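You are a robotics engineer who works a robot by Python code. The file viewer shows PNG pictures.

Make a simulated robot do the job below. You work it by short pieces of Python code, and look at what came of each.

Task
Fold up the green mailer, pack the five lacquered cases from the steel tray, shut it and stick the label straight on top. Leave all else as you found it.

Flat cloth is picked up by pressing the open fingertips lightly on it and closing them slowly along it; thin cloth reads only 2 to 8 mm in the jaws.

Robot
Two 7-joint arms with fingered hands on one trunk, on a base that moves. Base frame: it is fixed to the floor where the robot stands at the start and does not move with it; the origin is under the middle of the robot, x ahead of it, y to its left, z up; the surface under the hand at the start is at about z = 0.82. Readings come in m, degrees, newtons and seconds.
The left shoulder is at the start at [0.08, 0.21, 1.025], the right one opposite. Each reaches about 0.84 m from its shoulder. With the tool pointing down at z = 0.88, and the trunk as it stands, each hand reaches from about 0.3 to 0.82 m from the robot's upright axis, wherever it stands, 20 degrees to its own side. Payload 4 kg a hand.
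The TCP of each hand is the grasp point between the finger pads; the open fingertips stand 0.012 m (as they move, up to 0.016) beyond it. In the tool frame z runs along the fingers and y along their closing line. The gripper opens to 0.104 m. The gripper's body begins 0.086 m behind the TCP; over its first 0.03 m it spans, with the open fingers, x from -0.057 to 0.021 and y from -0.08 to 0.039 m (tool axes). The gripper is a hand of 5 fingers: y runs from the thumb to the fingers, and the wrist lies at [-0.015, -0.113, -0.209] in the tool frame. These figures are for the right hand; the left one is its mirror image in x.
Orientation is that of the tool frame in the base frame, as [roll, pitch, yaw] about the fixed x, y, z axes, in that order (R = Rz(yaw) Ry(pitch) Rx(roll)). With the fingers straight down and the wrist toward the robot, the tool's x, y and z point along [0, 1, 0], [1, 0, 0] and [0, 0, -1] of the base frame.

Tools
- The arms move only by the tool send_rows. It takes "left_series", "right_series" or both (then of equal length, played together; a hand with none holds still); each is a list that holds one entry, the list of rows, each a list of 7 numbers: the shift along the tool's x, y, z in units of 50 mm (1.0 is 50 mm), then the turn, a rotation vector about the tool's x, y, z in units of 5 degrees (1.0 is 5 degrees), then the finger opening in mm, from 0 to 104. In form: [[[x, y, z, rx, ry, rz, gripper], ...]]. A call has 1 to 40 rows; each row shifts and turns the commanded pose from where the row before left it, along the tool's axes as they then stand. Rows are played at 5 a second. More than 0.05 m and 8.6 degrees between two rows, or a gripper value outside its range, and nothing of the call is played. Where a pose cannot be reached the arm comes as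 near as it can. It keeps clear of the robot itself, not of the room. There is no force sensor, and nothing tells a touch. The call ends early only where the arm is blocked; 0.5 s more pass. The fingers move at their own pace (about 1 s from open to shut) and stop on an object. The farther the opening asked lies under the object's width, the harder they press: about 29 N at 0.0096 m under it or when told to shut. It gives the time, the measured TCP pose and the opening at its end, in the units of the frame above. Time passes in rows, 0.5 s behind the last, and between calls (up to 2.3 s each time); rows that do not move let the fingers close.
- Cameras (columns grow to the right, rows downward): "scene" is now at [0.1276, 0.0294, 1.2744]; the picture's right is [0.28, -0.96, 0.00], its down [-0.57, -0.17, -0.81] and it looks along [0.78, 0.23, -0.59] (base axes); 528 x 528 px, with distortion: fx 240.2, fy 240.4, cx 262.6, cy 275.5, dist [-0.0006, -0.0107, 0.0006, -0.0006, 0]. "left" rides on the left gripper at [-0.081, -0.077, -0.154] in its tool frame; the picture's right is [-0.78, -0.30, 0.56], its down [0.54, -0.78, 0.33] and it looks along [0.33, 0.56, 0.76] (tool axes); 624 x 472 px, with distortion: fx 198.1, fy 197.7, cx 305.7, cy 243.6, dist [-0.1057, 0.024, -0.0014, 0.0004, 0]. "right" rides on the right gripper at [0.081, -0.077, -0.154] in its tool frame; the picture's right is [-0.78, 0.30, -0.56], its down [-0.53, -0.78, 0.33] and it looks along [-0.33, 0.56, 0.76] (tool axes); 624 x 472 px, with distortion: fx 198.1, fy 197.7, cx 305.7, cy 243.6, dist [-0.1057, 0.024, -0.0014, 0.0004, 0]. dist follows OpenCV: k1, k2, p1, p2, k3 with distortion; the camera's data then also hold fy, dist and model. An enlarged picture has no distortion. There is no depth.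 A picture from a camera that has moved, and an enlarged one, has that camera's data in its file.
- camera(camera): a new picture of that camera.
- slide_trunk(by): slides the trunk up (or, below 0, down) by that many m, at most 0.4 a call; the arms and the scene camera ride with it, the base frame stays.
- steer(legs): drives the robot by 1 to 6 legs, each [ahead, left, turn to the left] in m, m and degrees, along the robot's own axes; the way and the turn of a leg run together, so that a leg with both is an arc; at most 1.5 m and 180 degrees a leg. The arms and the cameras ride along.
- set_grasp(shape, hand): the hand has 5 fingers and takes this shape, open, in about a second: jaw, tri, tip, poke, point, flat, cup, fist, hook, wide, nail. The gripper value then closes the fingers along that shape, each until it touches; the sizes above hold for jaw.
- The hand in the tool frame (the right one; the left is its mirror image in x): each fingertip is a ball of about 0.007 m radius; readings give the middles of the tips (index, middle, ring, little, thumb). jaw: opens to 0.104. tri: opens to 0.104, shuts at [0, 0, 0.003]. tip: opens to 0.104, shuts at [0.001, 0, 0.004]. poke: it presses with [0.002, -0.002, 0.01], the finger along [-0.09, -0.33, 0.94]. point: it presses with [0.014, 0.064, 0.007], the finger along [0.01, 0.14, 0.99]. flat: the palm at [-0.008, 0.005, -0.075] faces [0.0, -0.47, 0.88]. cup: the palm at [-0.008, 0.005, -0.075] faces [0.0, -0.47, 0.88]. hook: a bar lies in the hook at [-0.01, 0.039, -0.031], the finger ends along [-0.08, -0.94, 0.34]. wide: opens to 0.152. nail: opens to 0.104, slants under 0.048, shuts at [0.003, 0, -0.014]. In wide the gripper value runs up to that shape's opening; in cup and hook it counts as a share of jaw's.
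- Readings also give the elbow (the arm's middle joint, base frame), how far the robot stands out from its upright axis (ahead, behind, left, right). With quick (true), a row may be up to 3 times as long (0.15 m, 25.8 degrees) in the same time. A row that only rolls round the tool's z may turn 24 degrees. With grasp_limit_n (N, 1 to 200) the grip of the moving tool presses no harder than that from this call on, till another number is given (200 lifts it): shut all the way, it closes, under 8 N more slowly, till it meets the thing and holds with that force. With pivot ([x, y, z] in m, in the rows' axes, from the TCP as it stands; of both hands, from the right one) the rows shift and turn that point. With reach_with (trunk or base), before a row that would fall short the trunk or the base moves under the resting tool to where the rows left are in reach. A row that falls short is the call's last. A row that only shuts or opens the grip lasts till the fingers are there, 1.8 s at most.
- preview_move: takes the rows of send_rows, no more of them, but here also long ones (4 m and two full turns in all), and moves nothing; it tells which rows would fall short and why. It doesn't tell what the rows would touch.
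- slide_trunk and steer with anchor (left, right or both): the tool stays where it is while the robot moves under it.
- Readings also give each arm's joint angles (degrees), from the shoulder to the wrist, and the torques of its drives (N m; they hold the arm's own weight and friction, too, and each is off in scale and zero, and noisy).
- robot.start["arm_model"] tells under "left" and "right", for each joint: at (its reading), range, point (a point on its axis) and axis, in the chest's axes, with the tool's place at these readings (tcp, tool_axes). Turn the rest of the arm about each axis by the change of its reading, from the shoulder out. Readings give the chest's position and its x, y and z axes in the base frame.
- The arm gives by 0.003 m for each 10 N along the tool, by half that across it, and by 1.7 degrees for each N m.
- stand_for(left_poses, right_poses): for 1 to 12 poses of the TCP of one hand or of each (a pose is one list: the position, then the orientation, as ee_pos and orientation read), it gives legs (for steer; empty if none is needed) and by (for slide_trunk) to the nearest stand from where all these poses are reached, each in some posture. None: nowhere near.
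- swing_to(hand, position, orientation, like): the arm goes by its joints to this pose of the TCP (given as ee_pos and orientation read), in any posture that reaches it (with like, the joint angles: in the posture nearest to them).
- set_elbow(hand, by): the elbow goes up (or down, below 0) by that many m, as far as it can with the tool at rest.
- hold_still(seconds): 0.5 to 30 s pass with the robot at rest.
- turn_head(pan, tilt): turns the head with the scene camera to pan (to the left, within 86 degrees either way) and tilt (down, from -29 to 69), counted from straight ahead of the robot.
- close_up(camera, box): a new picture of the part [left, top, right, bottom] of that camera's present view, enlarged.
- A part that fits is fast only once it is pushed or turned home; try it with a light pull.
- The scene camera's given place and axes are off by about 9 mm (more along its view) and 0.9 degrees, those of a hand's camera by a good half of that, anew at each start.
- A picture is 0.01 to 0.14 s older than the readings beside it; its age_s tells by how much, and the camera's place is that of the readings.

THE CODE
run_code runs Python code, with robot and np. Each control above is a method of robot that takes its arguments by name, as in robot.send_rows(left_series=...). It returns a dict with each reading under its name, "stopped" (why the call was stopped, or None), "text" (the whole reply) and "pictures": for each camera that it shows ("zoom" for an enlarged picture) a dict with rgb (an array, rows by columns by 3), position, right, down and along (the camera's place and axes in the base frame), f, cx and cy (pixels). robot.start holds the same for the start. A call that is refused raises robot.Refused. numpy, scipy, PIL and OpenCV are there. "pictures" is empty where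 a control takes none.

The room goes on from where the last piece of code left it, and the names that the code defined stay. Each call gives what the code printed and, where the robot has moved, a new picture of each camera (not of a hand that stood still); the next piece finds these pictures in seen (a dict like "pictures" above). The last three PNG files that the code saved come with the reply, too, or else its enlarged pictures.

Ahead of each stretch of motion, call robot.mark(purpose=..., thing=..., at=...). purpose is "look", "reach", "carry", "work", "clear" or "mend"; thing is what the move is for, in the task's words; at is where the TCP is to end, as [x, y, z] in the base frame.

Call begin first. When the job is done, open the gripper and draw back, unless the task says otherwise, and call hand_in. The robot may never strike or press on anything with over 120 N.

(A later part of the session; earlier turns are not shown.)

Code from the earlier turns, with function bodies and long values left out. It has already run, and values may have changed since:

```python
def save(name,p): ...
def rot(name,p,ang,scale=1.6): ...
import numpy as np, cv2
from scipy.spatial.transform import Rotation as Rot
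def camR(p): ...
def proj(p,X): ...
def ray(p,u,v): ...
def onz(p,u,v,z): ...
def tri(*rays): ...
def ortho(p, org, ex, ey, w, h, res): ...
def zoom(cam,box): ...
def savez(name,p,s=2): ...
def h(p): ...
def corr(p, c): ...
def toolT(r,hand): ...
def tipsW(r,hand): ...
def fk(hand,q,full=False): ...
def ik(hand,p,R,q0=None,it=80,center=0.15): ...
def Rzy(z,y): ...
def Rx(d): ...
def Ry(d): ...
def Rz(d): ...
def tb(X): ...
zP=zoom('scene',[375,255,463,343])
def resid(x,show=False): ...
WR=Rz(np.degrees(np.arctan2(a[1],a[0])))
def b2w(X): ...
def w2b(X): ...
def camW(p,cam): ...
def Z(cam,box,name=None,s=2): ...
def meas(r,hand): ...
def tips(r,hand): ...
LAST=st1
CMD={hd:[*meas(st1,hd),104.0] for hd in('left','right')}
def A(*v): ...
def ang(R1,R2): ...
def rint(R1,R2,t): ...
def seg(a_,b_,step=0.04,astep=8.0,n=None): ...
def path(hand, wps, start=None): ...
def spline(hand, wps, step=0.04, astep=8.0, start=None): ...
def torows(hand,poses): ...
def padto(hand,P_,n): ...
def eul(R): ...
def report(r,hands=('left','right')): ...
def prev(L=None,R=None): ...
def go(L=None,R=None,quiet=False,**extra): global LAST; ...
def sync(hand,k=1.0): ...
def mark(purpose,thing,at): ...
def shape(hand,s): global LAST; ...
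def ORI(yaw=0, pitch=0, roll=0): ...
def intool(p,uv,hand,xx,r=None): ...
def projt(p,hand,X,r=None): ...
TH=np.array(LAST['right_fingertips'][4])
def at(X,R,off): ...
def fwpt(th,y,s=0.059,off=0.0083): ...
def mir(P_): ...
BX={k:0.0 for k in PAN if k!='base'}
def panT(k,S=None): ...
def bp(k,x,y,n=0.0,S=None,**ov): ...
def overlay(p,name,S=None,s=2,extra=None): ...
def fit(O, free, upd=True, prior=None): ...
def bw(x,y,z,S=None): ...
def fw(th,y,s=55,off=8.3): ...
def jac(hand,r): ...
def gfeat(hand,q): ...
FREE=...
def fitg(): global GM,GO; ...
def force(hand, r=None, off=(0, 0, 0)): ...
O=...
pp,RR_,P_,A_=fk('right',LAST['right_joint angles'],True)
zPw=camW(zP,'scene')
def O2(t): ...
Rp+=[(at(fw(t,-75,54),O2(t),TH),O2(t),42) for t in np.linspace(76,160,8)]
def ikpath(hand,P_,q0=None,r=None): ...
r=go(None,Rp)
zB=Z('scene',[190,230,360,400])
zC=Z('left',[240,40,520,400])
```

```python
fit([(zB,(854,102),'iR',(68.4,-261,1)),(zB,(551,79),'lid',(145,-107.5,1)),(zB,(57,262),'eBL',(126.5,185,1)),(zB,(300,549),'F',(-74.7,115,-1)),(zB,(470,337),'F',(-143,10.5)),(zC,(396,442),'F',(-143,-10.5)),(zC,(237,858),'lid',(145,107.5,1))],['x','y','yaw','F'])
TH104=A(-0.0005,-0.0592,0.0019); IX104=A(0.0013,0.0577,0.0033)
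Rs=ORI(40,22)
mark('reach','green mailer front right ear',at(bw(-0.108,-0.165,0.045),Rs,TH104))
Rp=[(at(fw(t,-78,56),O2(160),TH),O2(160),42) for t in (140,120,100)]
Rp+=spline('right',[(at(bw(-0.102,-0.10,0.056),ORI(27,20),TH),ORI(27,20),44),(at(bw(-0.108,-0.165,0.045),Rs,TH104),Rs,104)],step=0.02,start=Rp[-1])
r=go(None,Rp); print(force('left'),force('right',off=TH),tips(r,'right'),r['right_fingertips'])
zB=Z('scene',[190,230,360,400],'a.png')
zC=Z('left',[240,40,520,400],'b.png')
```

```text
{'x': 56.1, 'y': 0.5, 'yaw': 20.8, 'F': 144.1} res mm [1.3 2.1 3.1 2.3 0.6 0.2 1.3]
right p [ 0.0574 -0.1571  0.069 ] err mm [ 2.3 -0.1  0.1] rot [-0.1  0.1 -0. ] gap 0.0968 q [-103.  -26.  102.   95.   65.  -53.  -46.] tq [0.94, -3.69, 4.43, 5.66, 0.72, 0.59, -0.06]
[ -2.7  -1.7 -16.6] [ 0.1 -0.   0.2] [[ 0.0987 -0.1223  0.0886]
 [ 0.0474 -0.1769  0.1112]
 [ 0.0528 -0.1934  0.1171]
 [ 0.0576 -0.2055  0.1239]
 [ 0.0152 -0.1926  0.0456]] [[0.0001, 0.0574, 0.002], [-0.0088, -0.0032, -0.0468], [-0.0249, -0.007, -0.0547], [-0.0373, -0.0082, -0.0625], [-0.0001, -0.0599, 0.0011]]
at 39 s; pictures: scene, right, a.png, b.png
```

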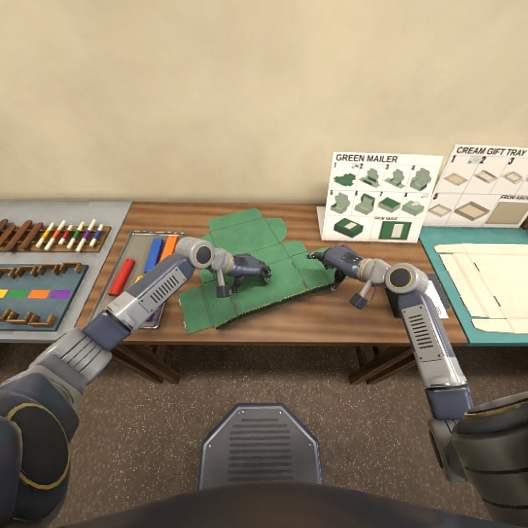

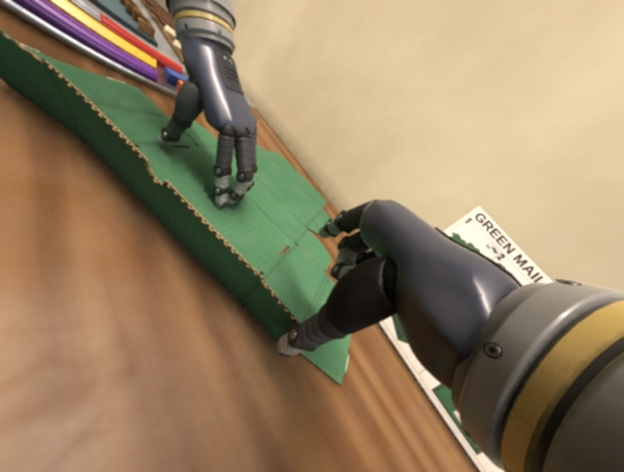

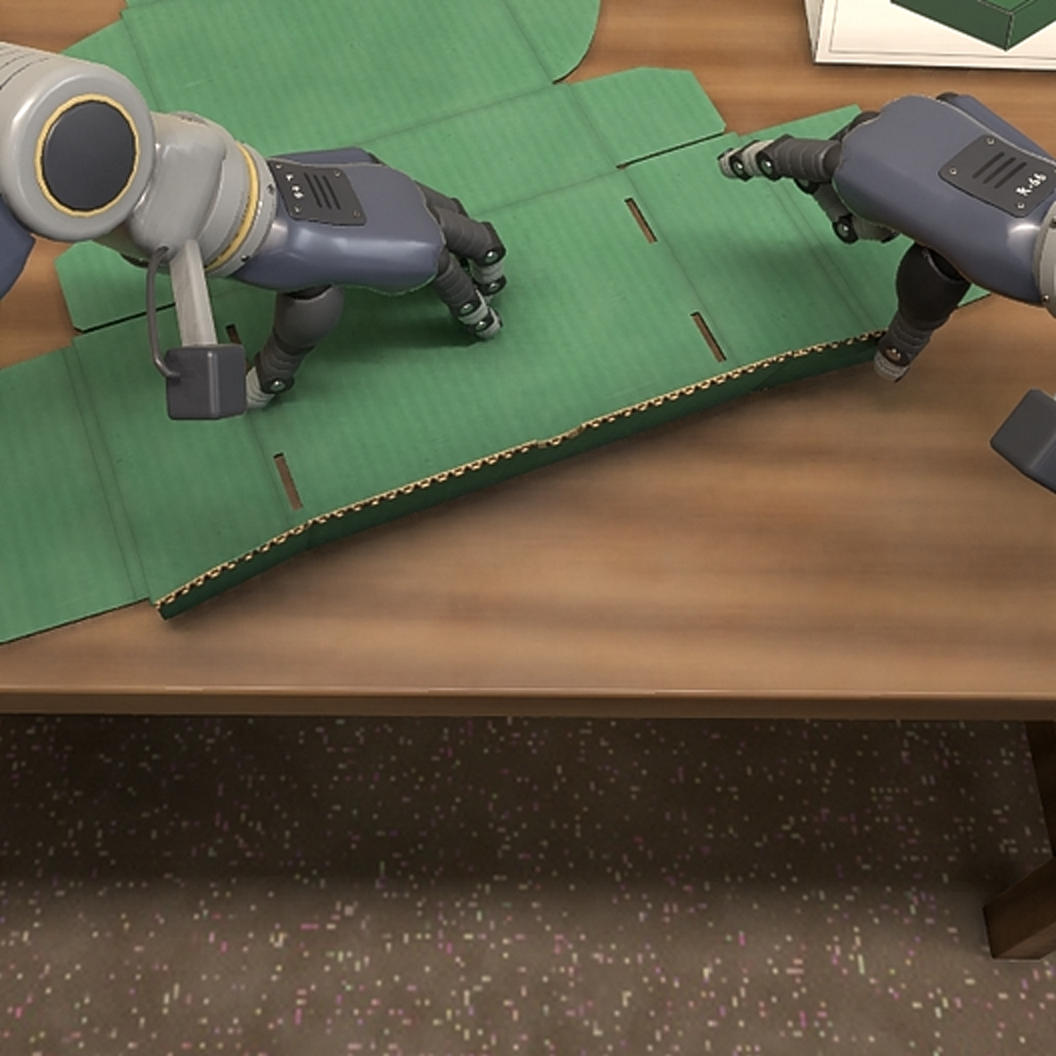

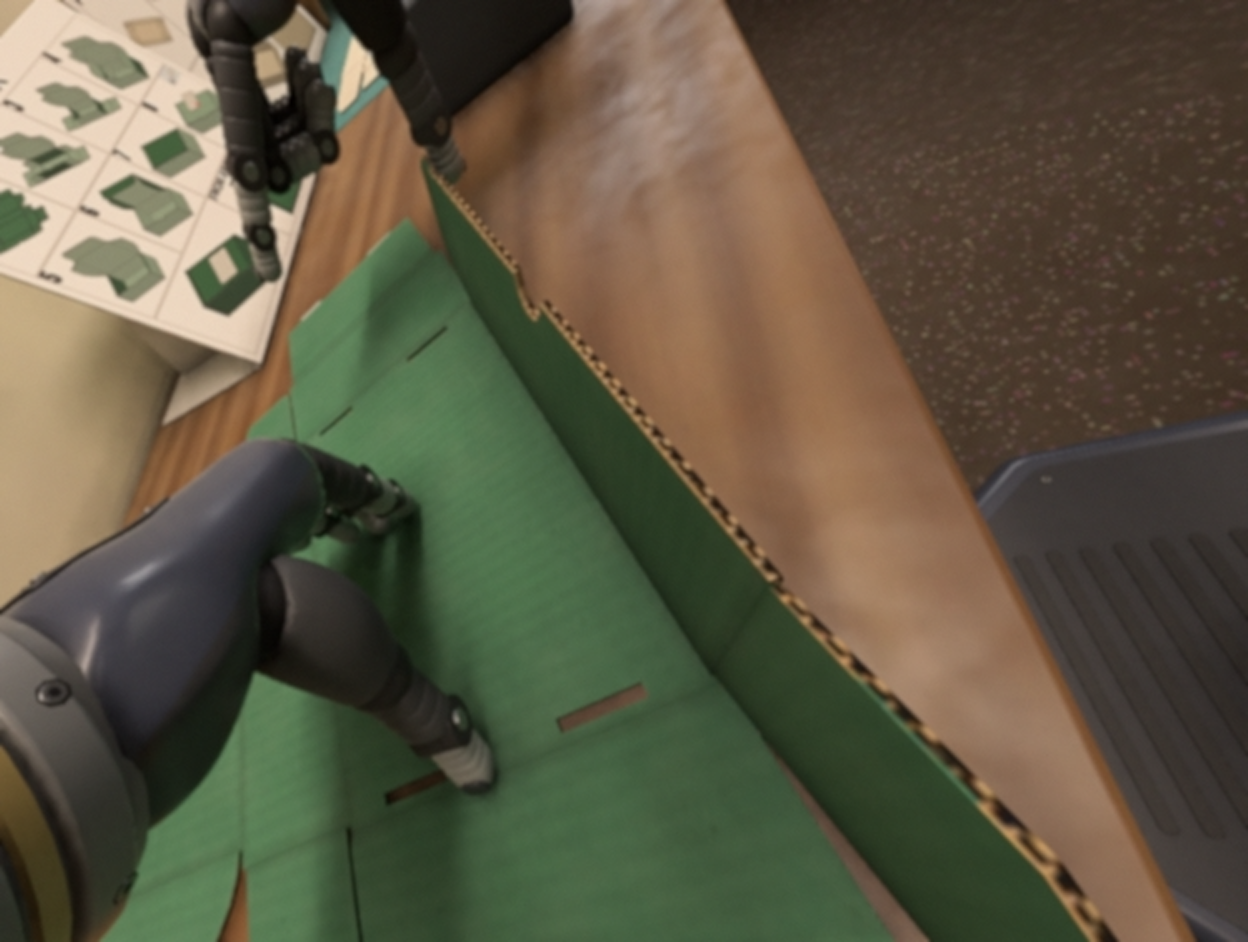

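```python
zD=Z('right',[0,0,400,400],'a.png')
O=[(zB,(288,481),'base',(-39.5,112,1)),(zB,(709,336),'base',(-39.5,-112,1)),(zB,(641,220),'base',(39.5,-112,1)),(zB,(856,104),'iR',(68.4,-261,1)),(zB,(553,82),'lid',(145,-107.5,1)),(zB,(157,604),'eFL',(-125.4,185)),(zB,(311,523),'F',(-143,115)),(zB,(765,363),'F',(-143,-115)),(zB,(860,338),'eFR',(-141,-115),(-138,-161)),
(zC,(603,707),'base',(-39.5,112,1)),(zC,(427,344),'base',(-39.5,-112,1)),(zC,(337,421),'base',(39.5,-112,1)),(zC,(350,830),'base',(76,116,1)),(zC,(779,581),'F',(-143,115)),(zC,(545,303),'F',(-143,10.5)),(zC,(516,269),'F',(-143,-10.5))]
BX['F']=75
fit(O,['x','y','z','yaw','F','eFL','eFR']); overlay(zD,'b.png')
```

```text
{'x': 55.4, 'y': 1.1, 'z': 1.9, 'yaw': 20.7, 'F': 73.9, 'eFL': -5.6, 'eFR': -3.0} res mm [ 2.6  2.   1.6  2.4  2.5  2.2  2.4 12.7  0.   2.1  0.8  2.1  1.9  1.1  1.6  1.3]
at 41 s; pictures: a.png, b.png
```

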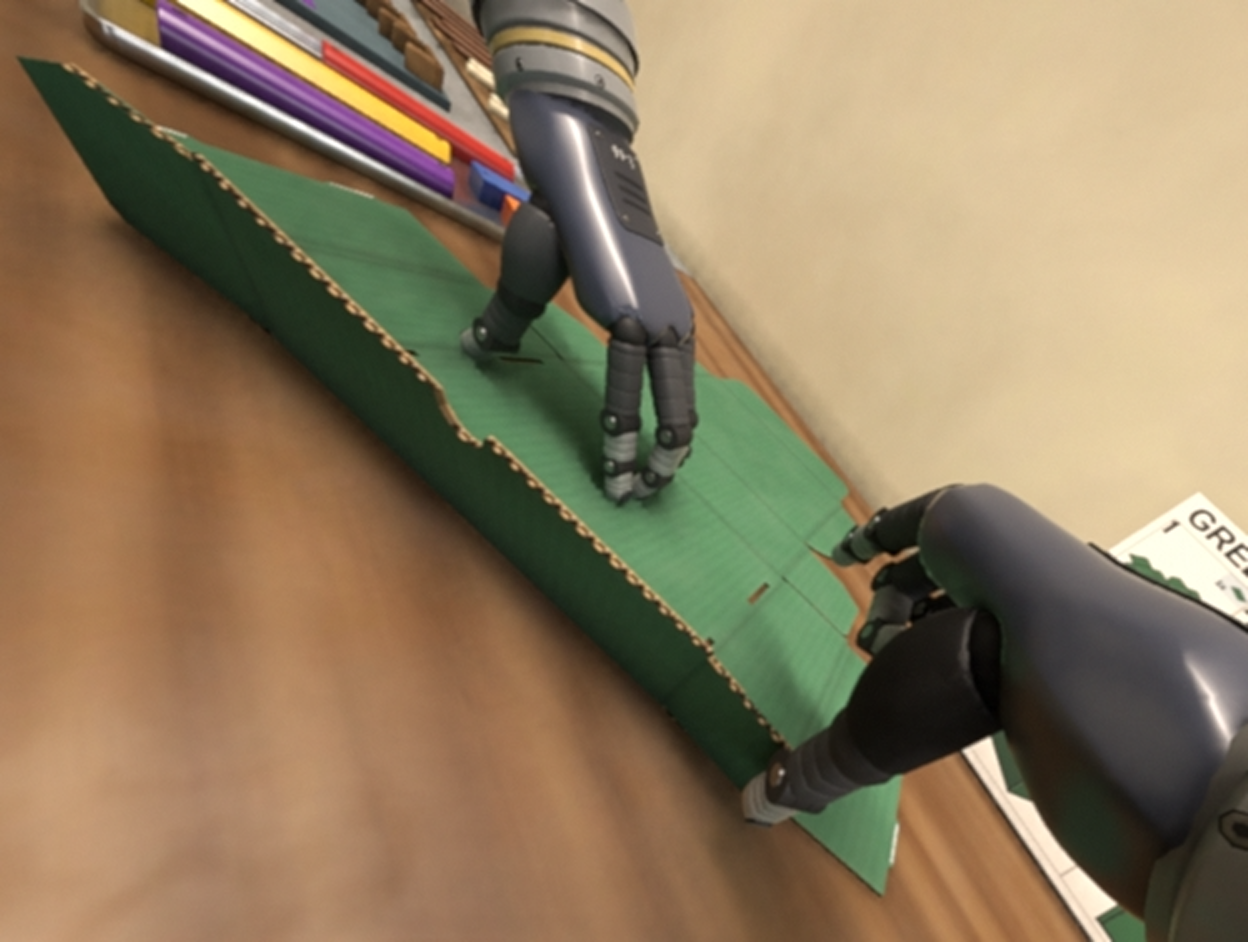

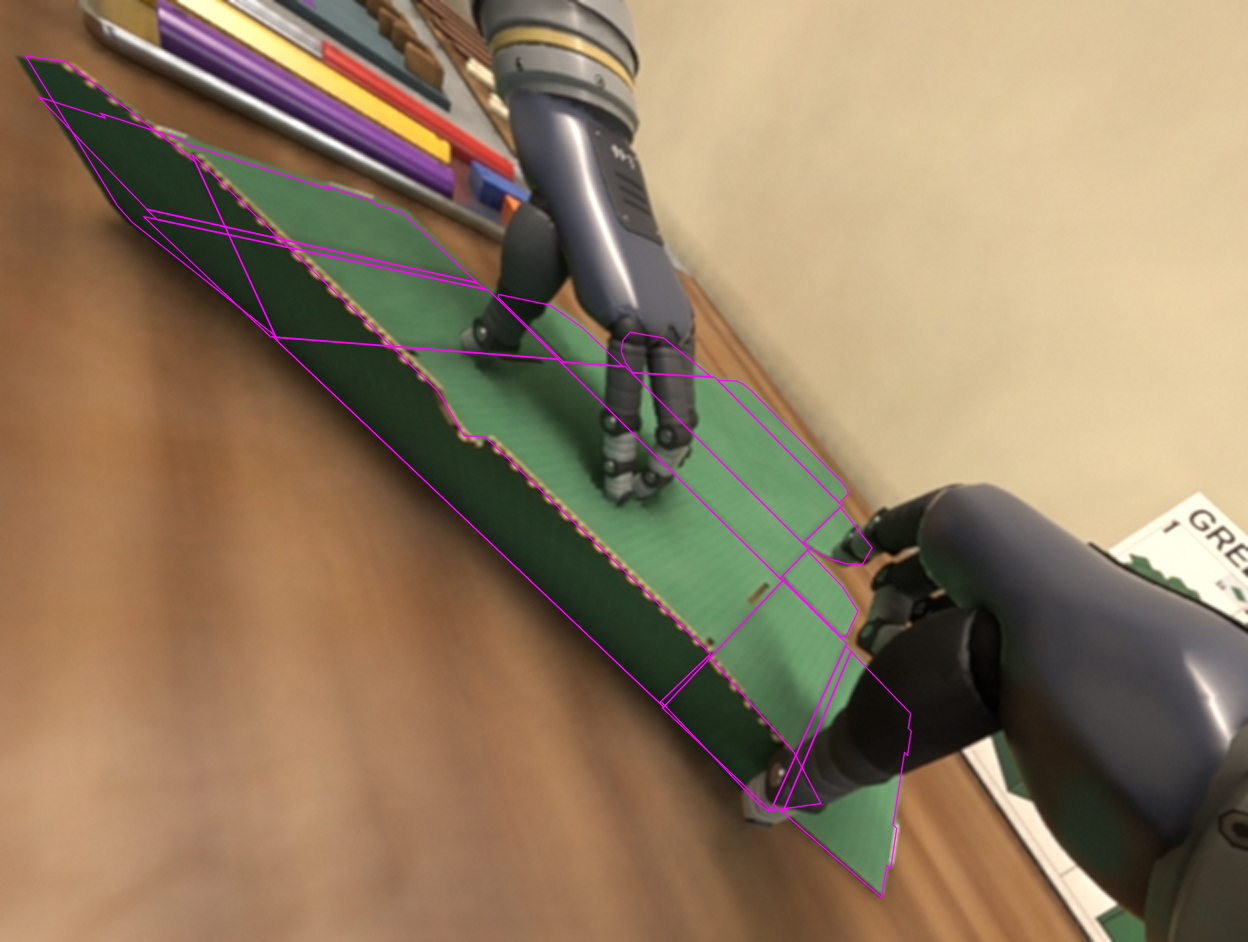

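```python
def ear(k,e,up=42,out=52,off=10,**ov):
    sx=-1 if k[1]=='F' else 1; sy=1 if k[2]=='L' else -1
    return bp(k,sx*(74.7+up),sy*(115+out),-off,**{k:e},**ov)
Rp=[]
for e in np.linspace(5,140,11):
    R_=ORI(40-22*e/140,22); Fw=76+8*np.sin(np.radians(min(e*1.3,180)))
    Rp.append((at(ear('eFR',e,F=Fw),R_,TH104),R_,104))
print(np.array([p+R_@TH104 for p,R_,g in Rp]))
mark('work','green mailer front right ear',Rp[-1][0])
r=go(None,Rp); print(force('left'),force('right',off=TH104),tips(r,'right')[4])
zB=Z('scene',[190,230,360,400],'a.png')
zC=Z('left',[240,40,520,400],'b.png')
```

```text
[[ 0.0311 -0.1874  0.0416]
 [ 0.044  -0.1823  0.0445]
 [ 0.0554 -0.1747  0.0463]
 [ 0.0647 -0.1649  0.0473]
 [ 0.0712 -0.1537  0.0479]
 [ 0.0744 -0.1416  0.0485]
 [ 0.0741 -0.1293  0.0495]
 [ 0.0704 -0.1176  0.0507]
 [ 0.0635 -0.1069  0.052 ]
 [ 0.0538 -0.098   0.0528]
 [ 0.0422 -0.0911  0.0526]]
right p [ 0.0755 -0.1531  0.0636] err mm [-18.1 -79.2 -12.9] rot [ 0.1 -0.  20.7] gap 0.0904 q [-106.  -41.   90.   91.   72.  -38.  -37.] tq [0.67, -5.02, 5.53, 5.62, 0.41, 0.88, -0.07]
[ -1.5  -2.  -16.8] [0.9 0.6 0.2] [ 0.0325 -0.1876  0.04  ]
at 42 s; pictures: scene, right, a.png, b.png
```

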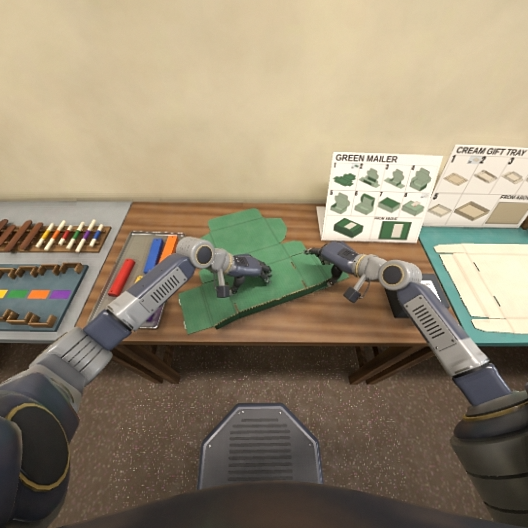

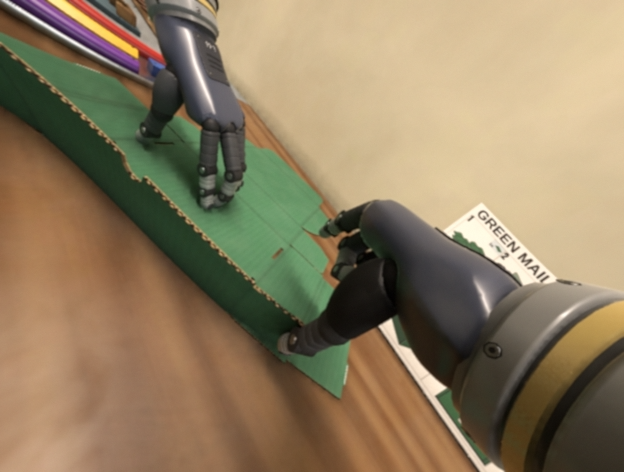

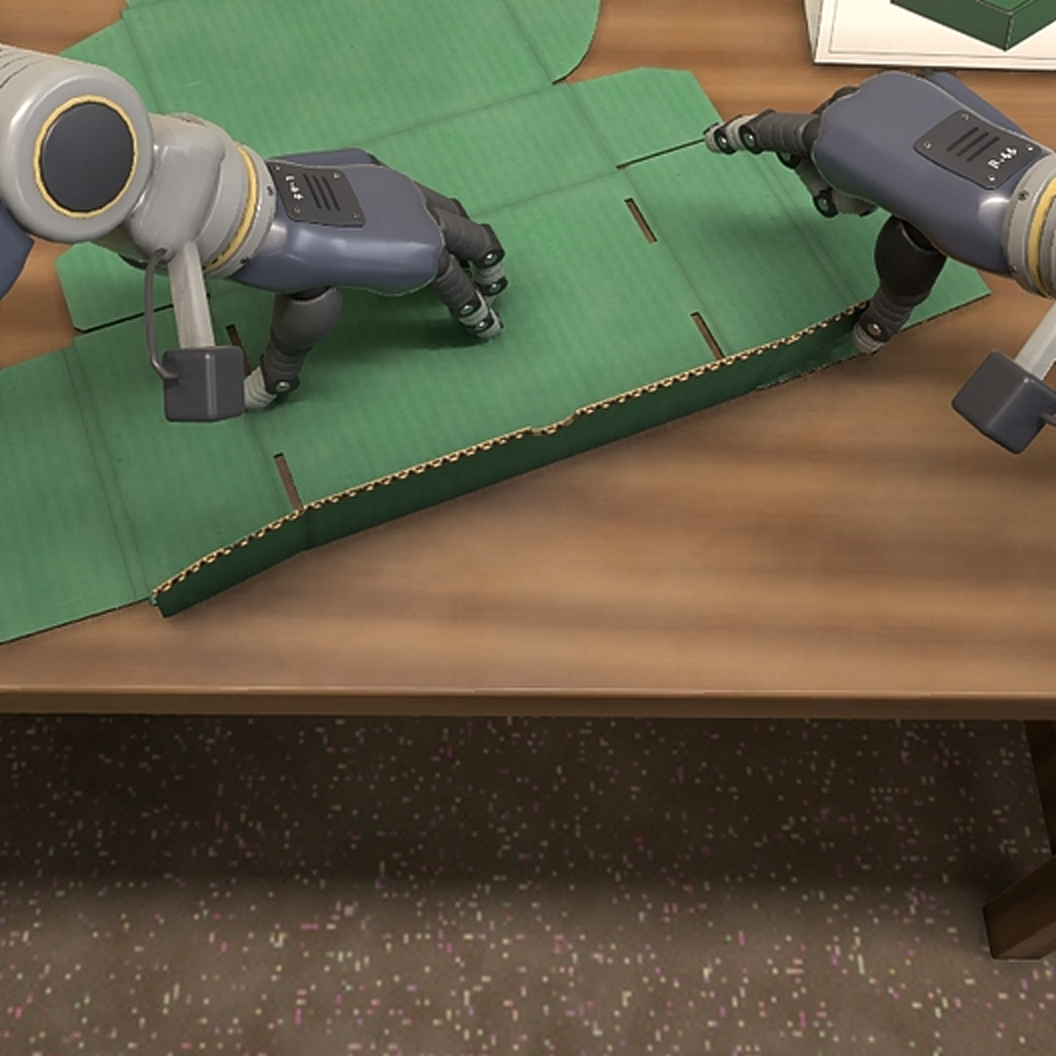

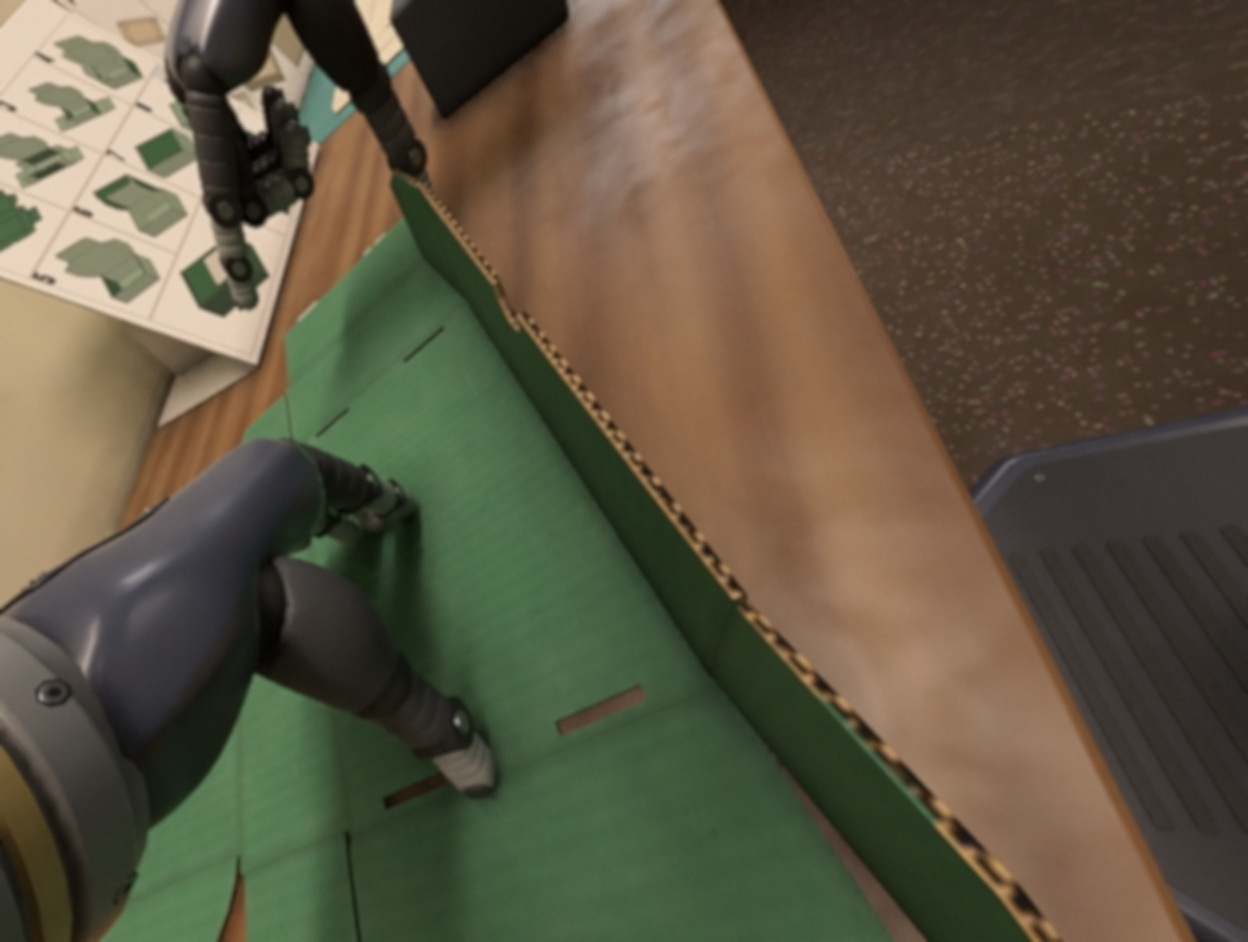

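```python
print(r['text']); print(r.keys())
```

```text
time: 41.4
left_ee_pos: [0.8564, 0.2888, 0.8312]
left_orientation: [177.1, -0.5, 0.4]
left_finger_gap: 0.101
left_shape: jaw
left_fingertips: [[-0.0061, 0.0573, 0.0025], [0.0109, 0.0599, 0.0037], [0.0269, 0.0595, 0.0001], [0.0429, 0.0575, -0.0189], [0.0001, -0.0626, -0.0007]]
left_joint angles: [34.1, 41.6, -74.7, 77.4, 63.3, -57.2, -39.2]
left_joint torques: [-1.08, 4.59, -1.7, -0.89, -0.43, -1.05, -0.14]
left_elbow: [0.7137, 0.6715, 1.0166]
right_ee_pos: [0.8101, 0.0888, 0.8836]
right_orientation: [157.9, -0.1, 107.6]
right_finger_gap: 0.0904
right_shape: nail
right_fingertips: [[0.0001, 0.0574, 0.002], [-0.0088, -0.0032, -0.0468], [-0.0249, -0.007, -0.0547], [-0.0373, -0.0082, -0.0625], [-0.0001, -0.0599, 0.0011]]
right_joint angles: [-106.4, -40.6, 89.6, 91.1, 71.9, -37.6, -37.1]
right_joint torques: [0.67, -5.02, 5.53, 5.62, 0.41, 0.88, -0.07]
right_elbow: [0.3399, 0.0271, 1.0174]
right hand out of reach, approached as far as the arm can: row 2 (row 2: joint 1 at its end (1 is at the shoulder); short by 0.012 m and 2.0 degrees)
right joints allow a turn about the tool's z of: [40.0, 0.0]
trunk travel left (down, up): [-0.619, 0.221]
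robot x, y, heading: [0.3819, 0.4464, -21.5]
stands out: [0.586, 0.27, 0.413, 0.475]
chest position: [0.3792, 0.4447, 1.2452]
chest axes: [[0.9313, -0.3644, -0.0003], [0.3644, 0.9313, -0.0003], [0.0004, 0.0002, 1.0]]
head pan, tilt: [0.0, 55.0]
dict_keys(['stopped', 'text', 'time', 'left_ee_pos', 'left_orientation', 'left_finger_gap', 'left_shape', 'left_fingertips', 'left_joint angles', 'left_joint torques', 'left_elbow', 'right_ee_pos', 'right_orientation', 'right_finger_gap', 'right_shape', 'right_fingertips', 'right_joint angles', 'right_joint torques', 'right_elbow', 'right hand out of reach, approached as far as the arm can', "right joints allow a turn about the tool's z of", 'trunk travel left (down, up)', 'robot x, y, heading', 'stands out', 'chest position', 'chest axes', 'head pan, tilt', 'pictures'])
at 42 s; pictures: none, as the robot has not moved
```

```python
def go(L=None,R=None,quiet=False,**extra):
    global LAST
    n=max(len(L or []),len(R or [])); PP={hd:padto(hd,P_,n) for hd,P_ in(('left',L),('right',R)) if P_}
    for i in range(0,n,40):
        kw={hd+'_series':[torows(hd,P_[i:i+40])] for hd,P_ in PP.items()}
        r=robot.send_rows(**kw,**extra); LAST=r
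        short=[(k,r[k]) for k in r if 'out of reach' in k or 'block' in k]
        if r['stopped'] or short:
            print('STOPPED',r['stopped'],short)
            for hd in PP: CMD[hd]=[*meas(r,hd),PP[hd][i:i+40][-1][2]]
            report(r,PP); raise RuntimeError('stopped')
        for hd,P_ in PP.items(): CMD[hd]=list(P_[i:i+40][-1])
    if not quiet: report(r,PP)
    return r
CMD['right']=[*meas(LAST,'right'),104.0]
def manifold(hand,p,R,q0,r=None,n=60,sg=1):
    r=r or LAST; Ch=np.array(r['chest axes']).T; pc=Ch.T@(w2b(p)-r['chest position']); Rc=Ch.T@WR@R
    q=np.array(q0,float); out=[]; pv=None
    for i in range(n):
        for _ in range(4):
            pp,RR_,P_,A_=fk(hand,q,True); e=np.concatenate([pc-pp,Rot.from_matrix(Rc@RR_.T).as_rotvec()]); J=np.vstack([np.cross(A_,pp-P_).T,A_.T]); q+=np.degrees(np.linalg.pinv(J)@e)
        v=np.linalg.svd(J)[2][-1]
        if pv is None: v*=sg*np.sign(v[0])
        elif v@pv<0: v=-v
        pv=v; out.append((q.copy(),P_[3].copy())); q=q+v*10
    return out
for q,e in manifold('right',*CMD['right'][:2],LAST['right_joint angles'],n=32)[::2]: print(q.round(),e.round(2))
print()
for q,e in manifold('right',*CMD['right'][:2],[74,41,-90,91,72,-38,-37],n=32,sg=-1)[::2]: print(q.round(),e.round(2))
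```

```text
[-107.  -41.   90.   91.   72.  -37.  -37.] [ 0.12 -0.4  -0.23]
[-109.  -30.  101.   91.   66.  -47.  -43.] [ 0.11 -0.36 -0.26]
[-114.  -22.  115.   91.   61.  -54.  -48.] [ 0.11 -0.32 -0.28]
[-124.  -17.  130.   91.   57.  -60.  -51.] [ 0.11 -0.28 -0.29]
[-135.  -14.  145.   91.   54.  -63.  -54.] [ 0.11 -0.26 -0.29]
[-148.  -13.  160.   91.   52.  -66.  -56.] [ 0.12 -0.24 -0.3 ]
[-160.  -12.  175.   91.   49.  -68.  -58.] [ 0.12 -0.23 -0.3 ]
[-173.  -12.  190.   91.   47.  -70.  -60.] [ 0.12 -0.21 -0.3 ]
[-185.  -13.  205.   91.   45.  -72.  -62.] [ 0.13 -0.2  -0.3 ]
[-197.  -15.  221.   91.   43.  -74.  -65.] [ 0.14 -0.18 -0.29]
[-208.  -19.  236.   91.   39.  -78.  -69.] [ 0.15 -0.16 -0.29]
[-216.  -25.  250.   91.   33.  -82.  -74.] [ 0.16 -0.12 -0.27]
[-221.  -34.  263.   91.   25.  -86.  -82.] [ 0.19 -0.09 -0.25]
[-221.  -43.  273.   91.   16.  -89.  -91.] [ 0.22 -0.06 -0.22]
[-220.  -54.  282.   91.    5.  -91. -101.] [ 0.25 -0.04 -0.17]
[-216.  -64.  290.   91.   -5.  -91. -112.] [ 0.29 -0.04 -0.13]

[ 73.  41. -90.  91.  72. -38. -37.] [ 0.12 -0.4  -0.23]
[  72.   51. -100.   91.   78.  -27.  -32.] [ 0.13 -0.44 -0.18]
[  68.   62. -109.   91.   85.  -16.  -28.] [ 0.16 -0.47 -0.13]
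[  64.   71. -117.   91.   95.   -6.  -28.] [ 0.19 -0.48 -0.09]
[  62.   74. -120.   91.  110.   -3.  -39.] [ 0.2  -0.48 -0.07]
[  62.   75. -121.   91.  124.   -2.  -52.] [ 0.2  -0.48 -0.07]
[  61.   76. -122.   91.  138.   -1.  -66.] [ 0.2  -0.48 -0.06]
[  61.   76. -122.   91.  153.   -1.  -80.] [ 0.2  -0.48 -0.06]
[  61.   76. -122.   91.  167.   -1.  -94.] [ 0.2  -0.48 -0.06]
[  61.   76. -122.   91.  181.   -1. -108.] [ 0.2  -0.48 -0.06]
[  61.   77. -123.   91.  196.   -1. -122.] [ 0.21 -0.48 -0.06]
[  61.   77. -123.   91.  210.   -1. -136.] [ 0.21 -0.48 -0.06]
[  61.   77. -123.   91.  224.   -1. -150.] [ 0.21 -0.48 -0.06]
[  60.   78. -124.   91.  239.   -2. -164.] [ 0.21 -0.48 -0.05]
[  60.   79. -125.   91.  253.   -3. -177.] [ 0.21 -0.48 -0.05]
[  57.   83. -129.   91.  267.   -8. -186.] [ 0.23 -0.47 -0.03]
at 42 s; pictures: none, as the robot has not moved
```

```python
Re=ORI(-2,31)
p0=CMD['right'][0]+CMD['right'][1]@TH104
def aboutpt(X,R0,R1,off,g,n):
    return [(at(X,rint(R0,R1,t),off),rint(R0,R1,t),g) for t in np.arange(1,n+1)/n]
Rp=aboutpt(p0,CMD['right'][1],ORI(8,29),TH104,104,4)
for e in np.linspace(15,140,10):
    R_=rint(ORI(8,29),Re,min(1,e/40)); Fw=76+8*np.sin(np.radians(min(e*1.3,180)))
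    Rp.append((at(ear('eFR',e,F=Fw),R_,TH104),R_,104))
prev(None,Rp)
```

```text
every row is in reach
right fingertips at the last pose, as now bent (base frame): [[0.895, 0.121, 0.935], [0.819, 0.143, 0.945], [0.807, 0.131, 0.95], [0.798, 0.122, 0.955], [0.805, 0.16, 0.876]]
at 44 s; pictures: scene
```

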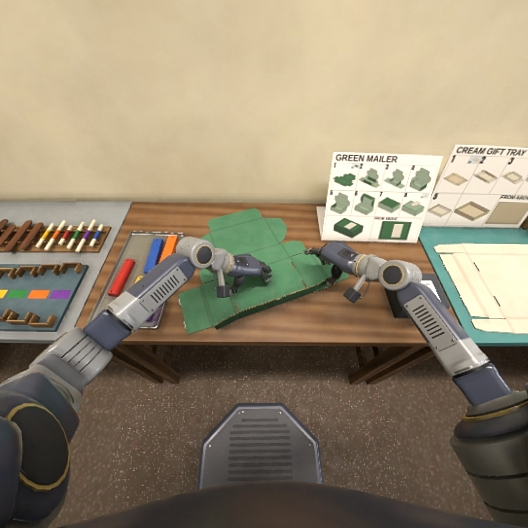

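```python
mark('work','green mailer front right ear',Rp[-1][0])
r=go(None,Rp); print(force('left'),force('right',off=TH104),tips(r,'right')[4])
zB=Z('scene',[190,230,360,400],'a.png')
zC=Z('left',[240,40,520,400],'b.png')
```

```text
right p [ 0.0927 -0.0895  0.0855] err mm [0.7 2.9 0.8] rot [-0.1  0.   0.1] gap 0.0879 q [-96.  24.  97. 101. -19. -29.  -5.] tq [1.39, 5.68, 0.09, 5.97, -0.06, 0.87, -0.08]
[ -3.2   0.6 -15.6] [ 0.2 -0.5 -1.7] [ 0.0465 -0.0859  0.055 ]
at 48 s; pictures: scene, right, a.png, b.png
```

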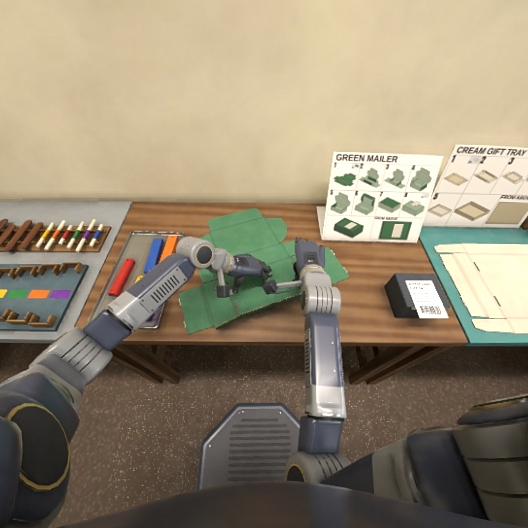

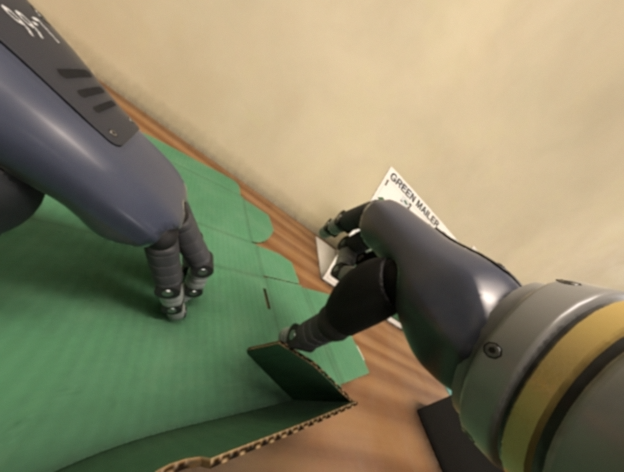

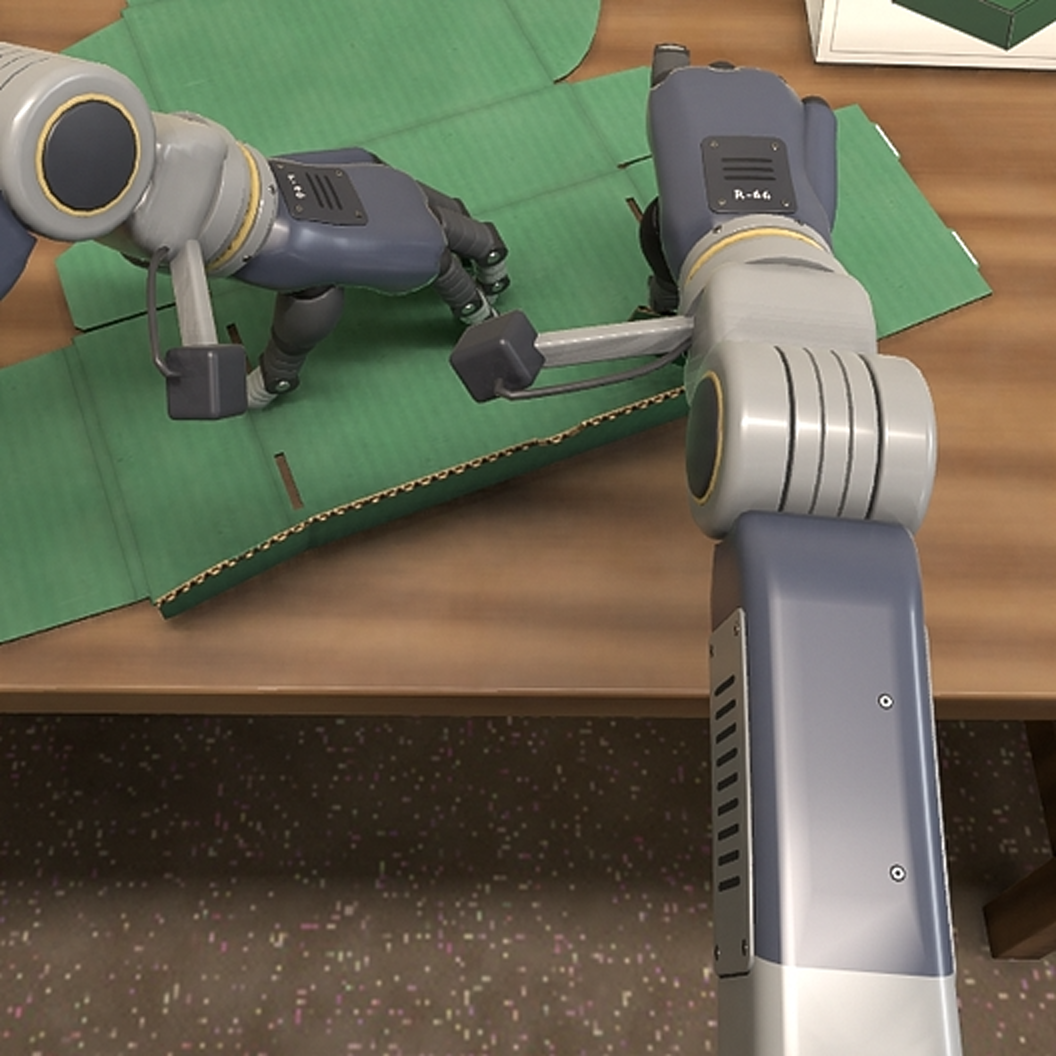

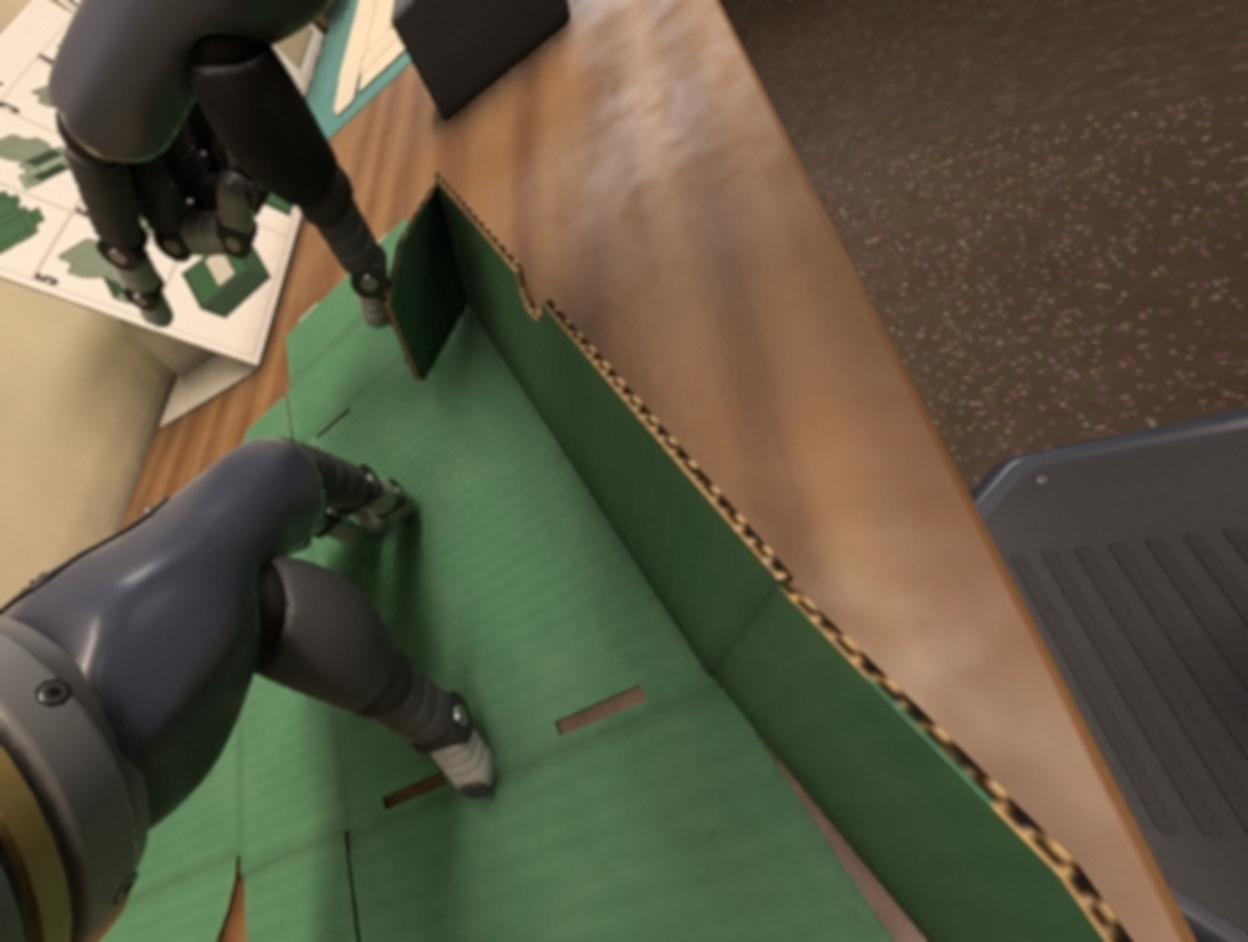

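```python
BX['eFR']=125
zD=Z('right',[220,300,380,440])
fit([(zC,(420,378),'eFR',(-79,-184)),(zC,(439,175),'F',(-143,-115)),(zC,(779,583),'F',(-143,115)),(zC,(600,709),'base',(-39.5,112,1)),(zB,(288,481),'base',(-39.5,112,1)),(zB,(856,104),'iR',(68.4,-261,1))],['F','eFR','x','y','yaw'])
Rp=[(at(ear('eFR',e,F=75,out=50),Re,TH104),Re,104) for e in (150,158,166)]
r=go(None,Rp); print(force('right',off=TH104),tips(r,'right')[4])
zC=Z('left',[240,40,520,400],'a.png')
```

```text
{'F': 71.0, 'eFR': 139.6, 'x': 56.7, 'y': -0.2, 'yaw': 20.6} res mm [2.4 0.8 2.  1.6 0.7 1.6]
right p [ 0.0714 -0.0875  0.0824] err mm [1.1 1.2 2.2] rot [-0.1 -0.1  0.1] gap 0.0864 q [-105.   27.  106.  104.  -18.  -27.   -9.] tq [1.09, 5.31, -0.35, 5.61, -0.12, 0.92, -0.08]
[ 1.1 -0.2 -2.3] [ 0.0254 -0.0839  0.0519]
at 51 s; pictures: scene, right, a.png
```

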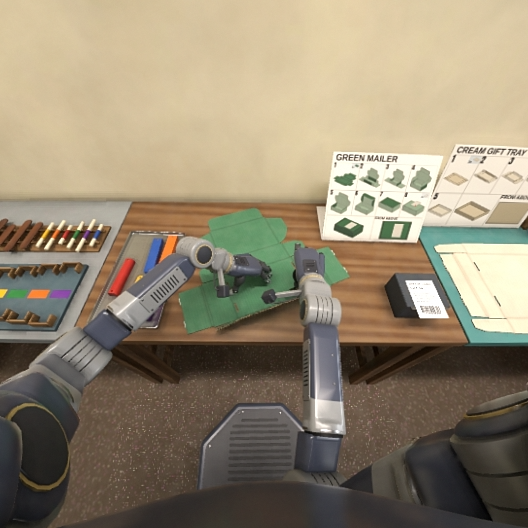

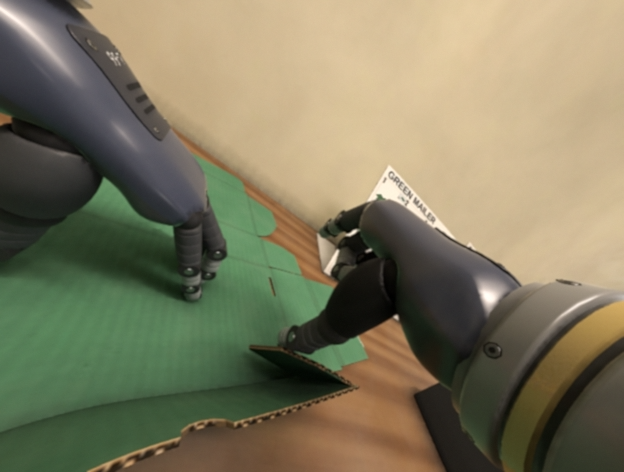

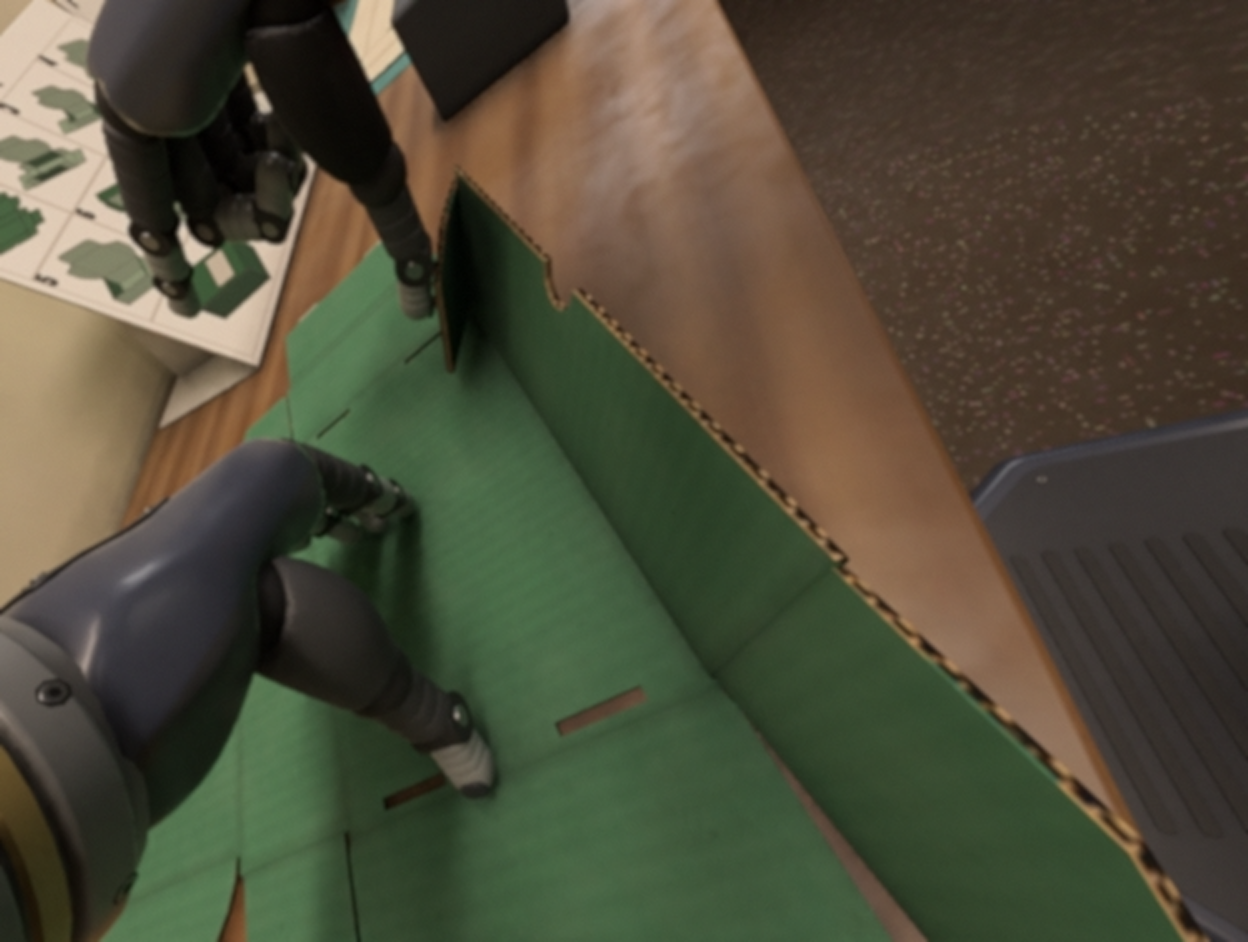

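```python
BX.update(x=56,y=0,yaw=20.6,F=74,eFR=80)
Rj=ORI(20.6,16)
pin=bp('F',-74.7-52,45)
Rp=[(at(ear('eFR',140,F=75,out=50)+A(0,0,0.006),Re,TH104),Re,104),(at(ear('eFR',112,F=75,out=50)+A(0,0,0.02),Re,TH104),Re,104)]
Rp+=spline('right',[(at(ear('eFR',95,F=75,out=50)+A(0,0,0.045),Re,TH104),Re,104),(pin+A(-0.005,-0.02,0.075),Rj,104)],step=0.03,start=Rp[-1])
Lf=ORI(20.6-90,13)
Lp=spline('left',[(CMD['left'][0]+A(0,0.003,0.04),None,104),(bw(0.06,0.2,0.11),ORI(-68,8),104),(bw(0.13,0.31,0.085),Lf,104)],step=0.035)
prev(Lp,Rp)
```

```text
every row is in reach
left fingertips at the last pose, as now bent (base frame): [[0.973, 0.491, 0.916], [0.99, 0.489, 0.916], [1.006, 0.489, 0.92], [1.022, 0.496, 0.938], [0.979, 0.61, 0.894]]
right fingertips at the last pose, as now bent (base frame): [[0.803, 0.269, 0.963], [0.73, 0.26, 0.992], [0.725, 0.244, 0.999], [0.722, 0.232, 1.006], [0.694, 0.271, 0.932]]
at 53 s; pictures: scene
```

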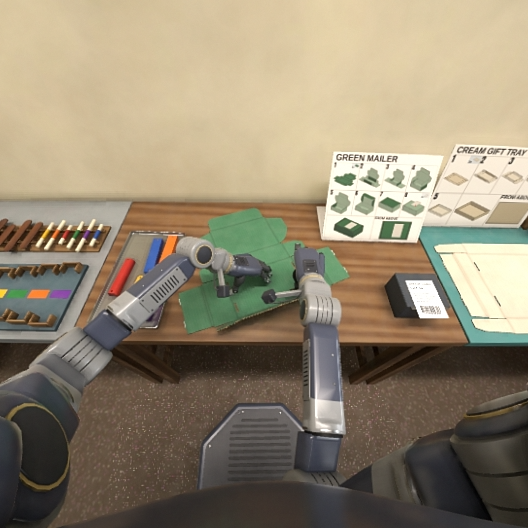

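```python
NB=dict(BX,x=0,y=0,yaw=20)
Lf=ORI(20-90,13)
Lp=[tuple(CMD['left'])]*3+spline('left',[(CMD['left'][0]+A(0,0.003,0.04),None,104),(bw(0.09,0.2,0.10,NB),ORI(-68,8),104),(bw(0.14,0.315,0.075,NB),Lf,104)],step=0.04)
Rp=Rp[:3]+[Rp[3]]*0+spline('right',[(at(ear('eFR',95,F=75,out=50)+A(0,0,0.055),Re,TH104),Re,104),(pin+A(-0.005,-0.01,0.07),Rj,104)],step=0.02,start=Rp[2])
print(len(Lp),len(Rp))
mark('reach','green mailer back wall',Lp[-1][0])
r=go(Lp,Rp)
shape('right','jaw'); shape('left','flat')
print(tips(LAST,'left'))
zB=Z('scene',[170,200,360,390],'a.png')
zC=Z('right',[0,60,420,472],'b.png')
```

```text
12 21
left p [0.0252 0.3414 0.0754] err mm [ 1.3 -2.5  0.4] rot [ 0.  -0.1  0.1] gap 0.1011 q [ 69.  49. -64.  68.  92. -87. -82.] tq [0.31, 10.85, 2.71, 2.89, 0.82, 0.08, 0.03]
right p [-0.0491  0.004   0.1208] err mm [-0.9  3.2 -1.1] rot [-0.1 -0.  -0. ] gap 0.0949 q [-90.  -7.  52. 124. -10. -69.  18.] tq [1.34, 3.62, 2.41, 6.29, -0.4, 0.82, -0.11]
right jaw 0.1017 [[0.0061, 0.0577, 0.0025], [-0.011, 0.0534, 0.0042], [-0.0275, 0.0521, 0.0022], [-0.0431, 0.0449, -0.014], [0.0, -0.059, 0.002]]
left flat 0.0001 [[-0.0109, 0.0908, -0.019], [0.0101, 0.1009, -0.014], [0.0322, 0.0911, -0.0171], [0.0535, 0.0724, -0.0305], [-0.0466, 0.0525, -0.0447]]
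[[ 0.0436  0.2584  0.1143]
 [ 0.0671  0.2553  0.1117]
 [ 0.0843  0.2725  0.1126]
 [ 0.0971  0.2997  0.1214]
 [-0.0047  0.2868  0.1308]]
at 61 s; pictures: scene, right, left, a.png, b.png
```

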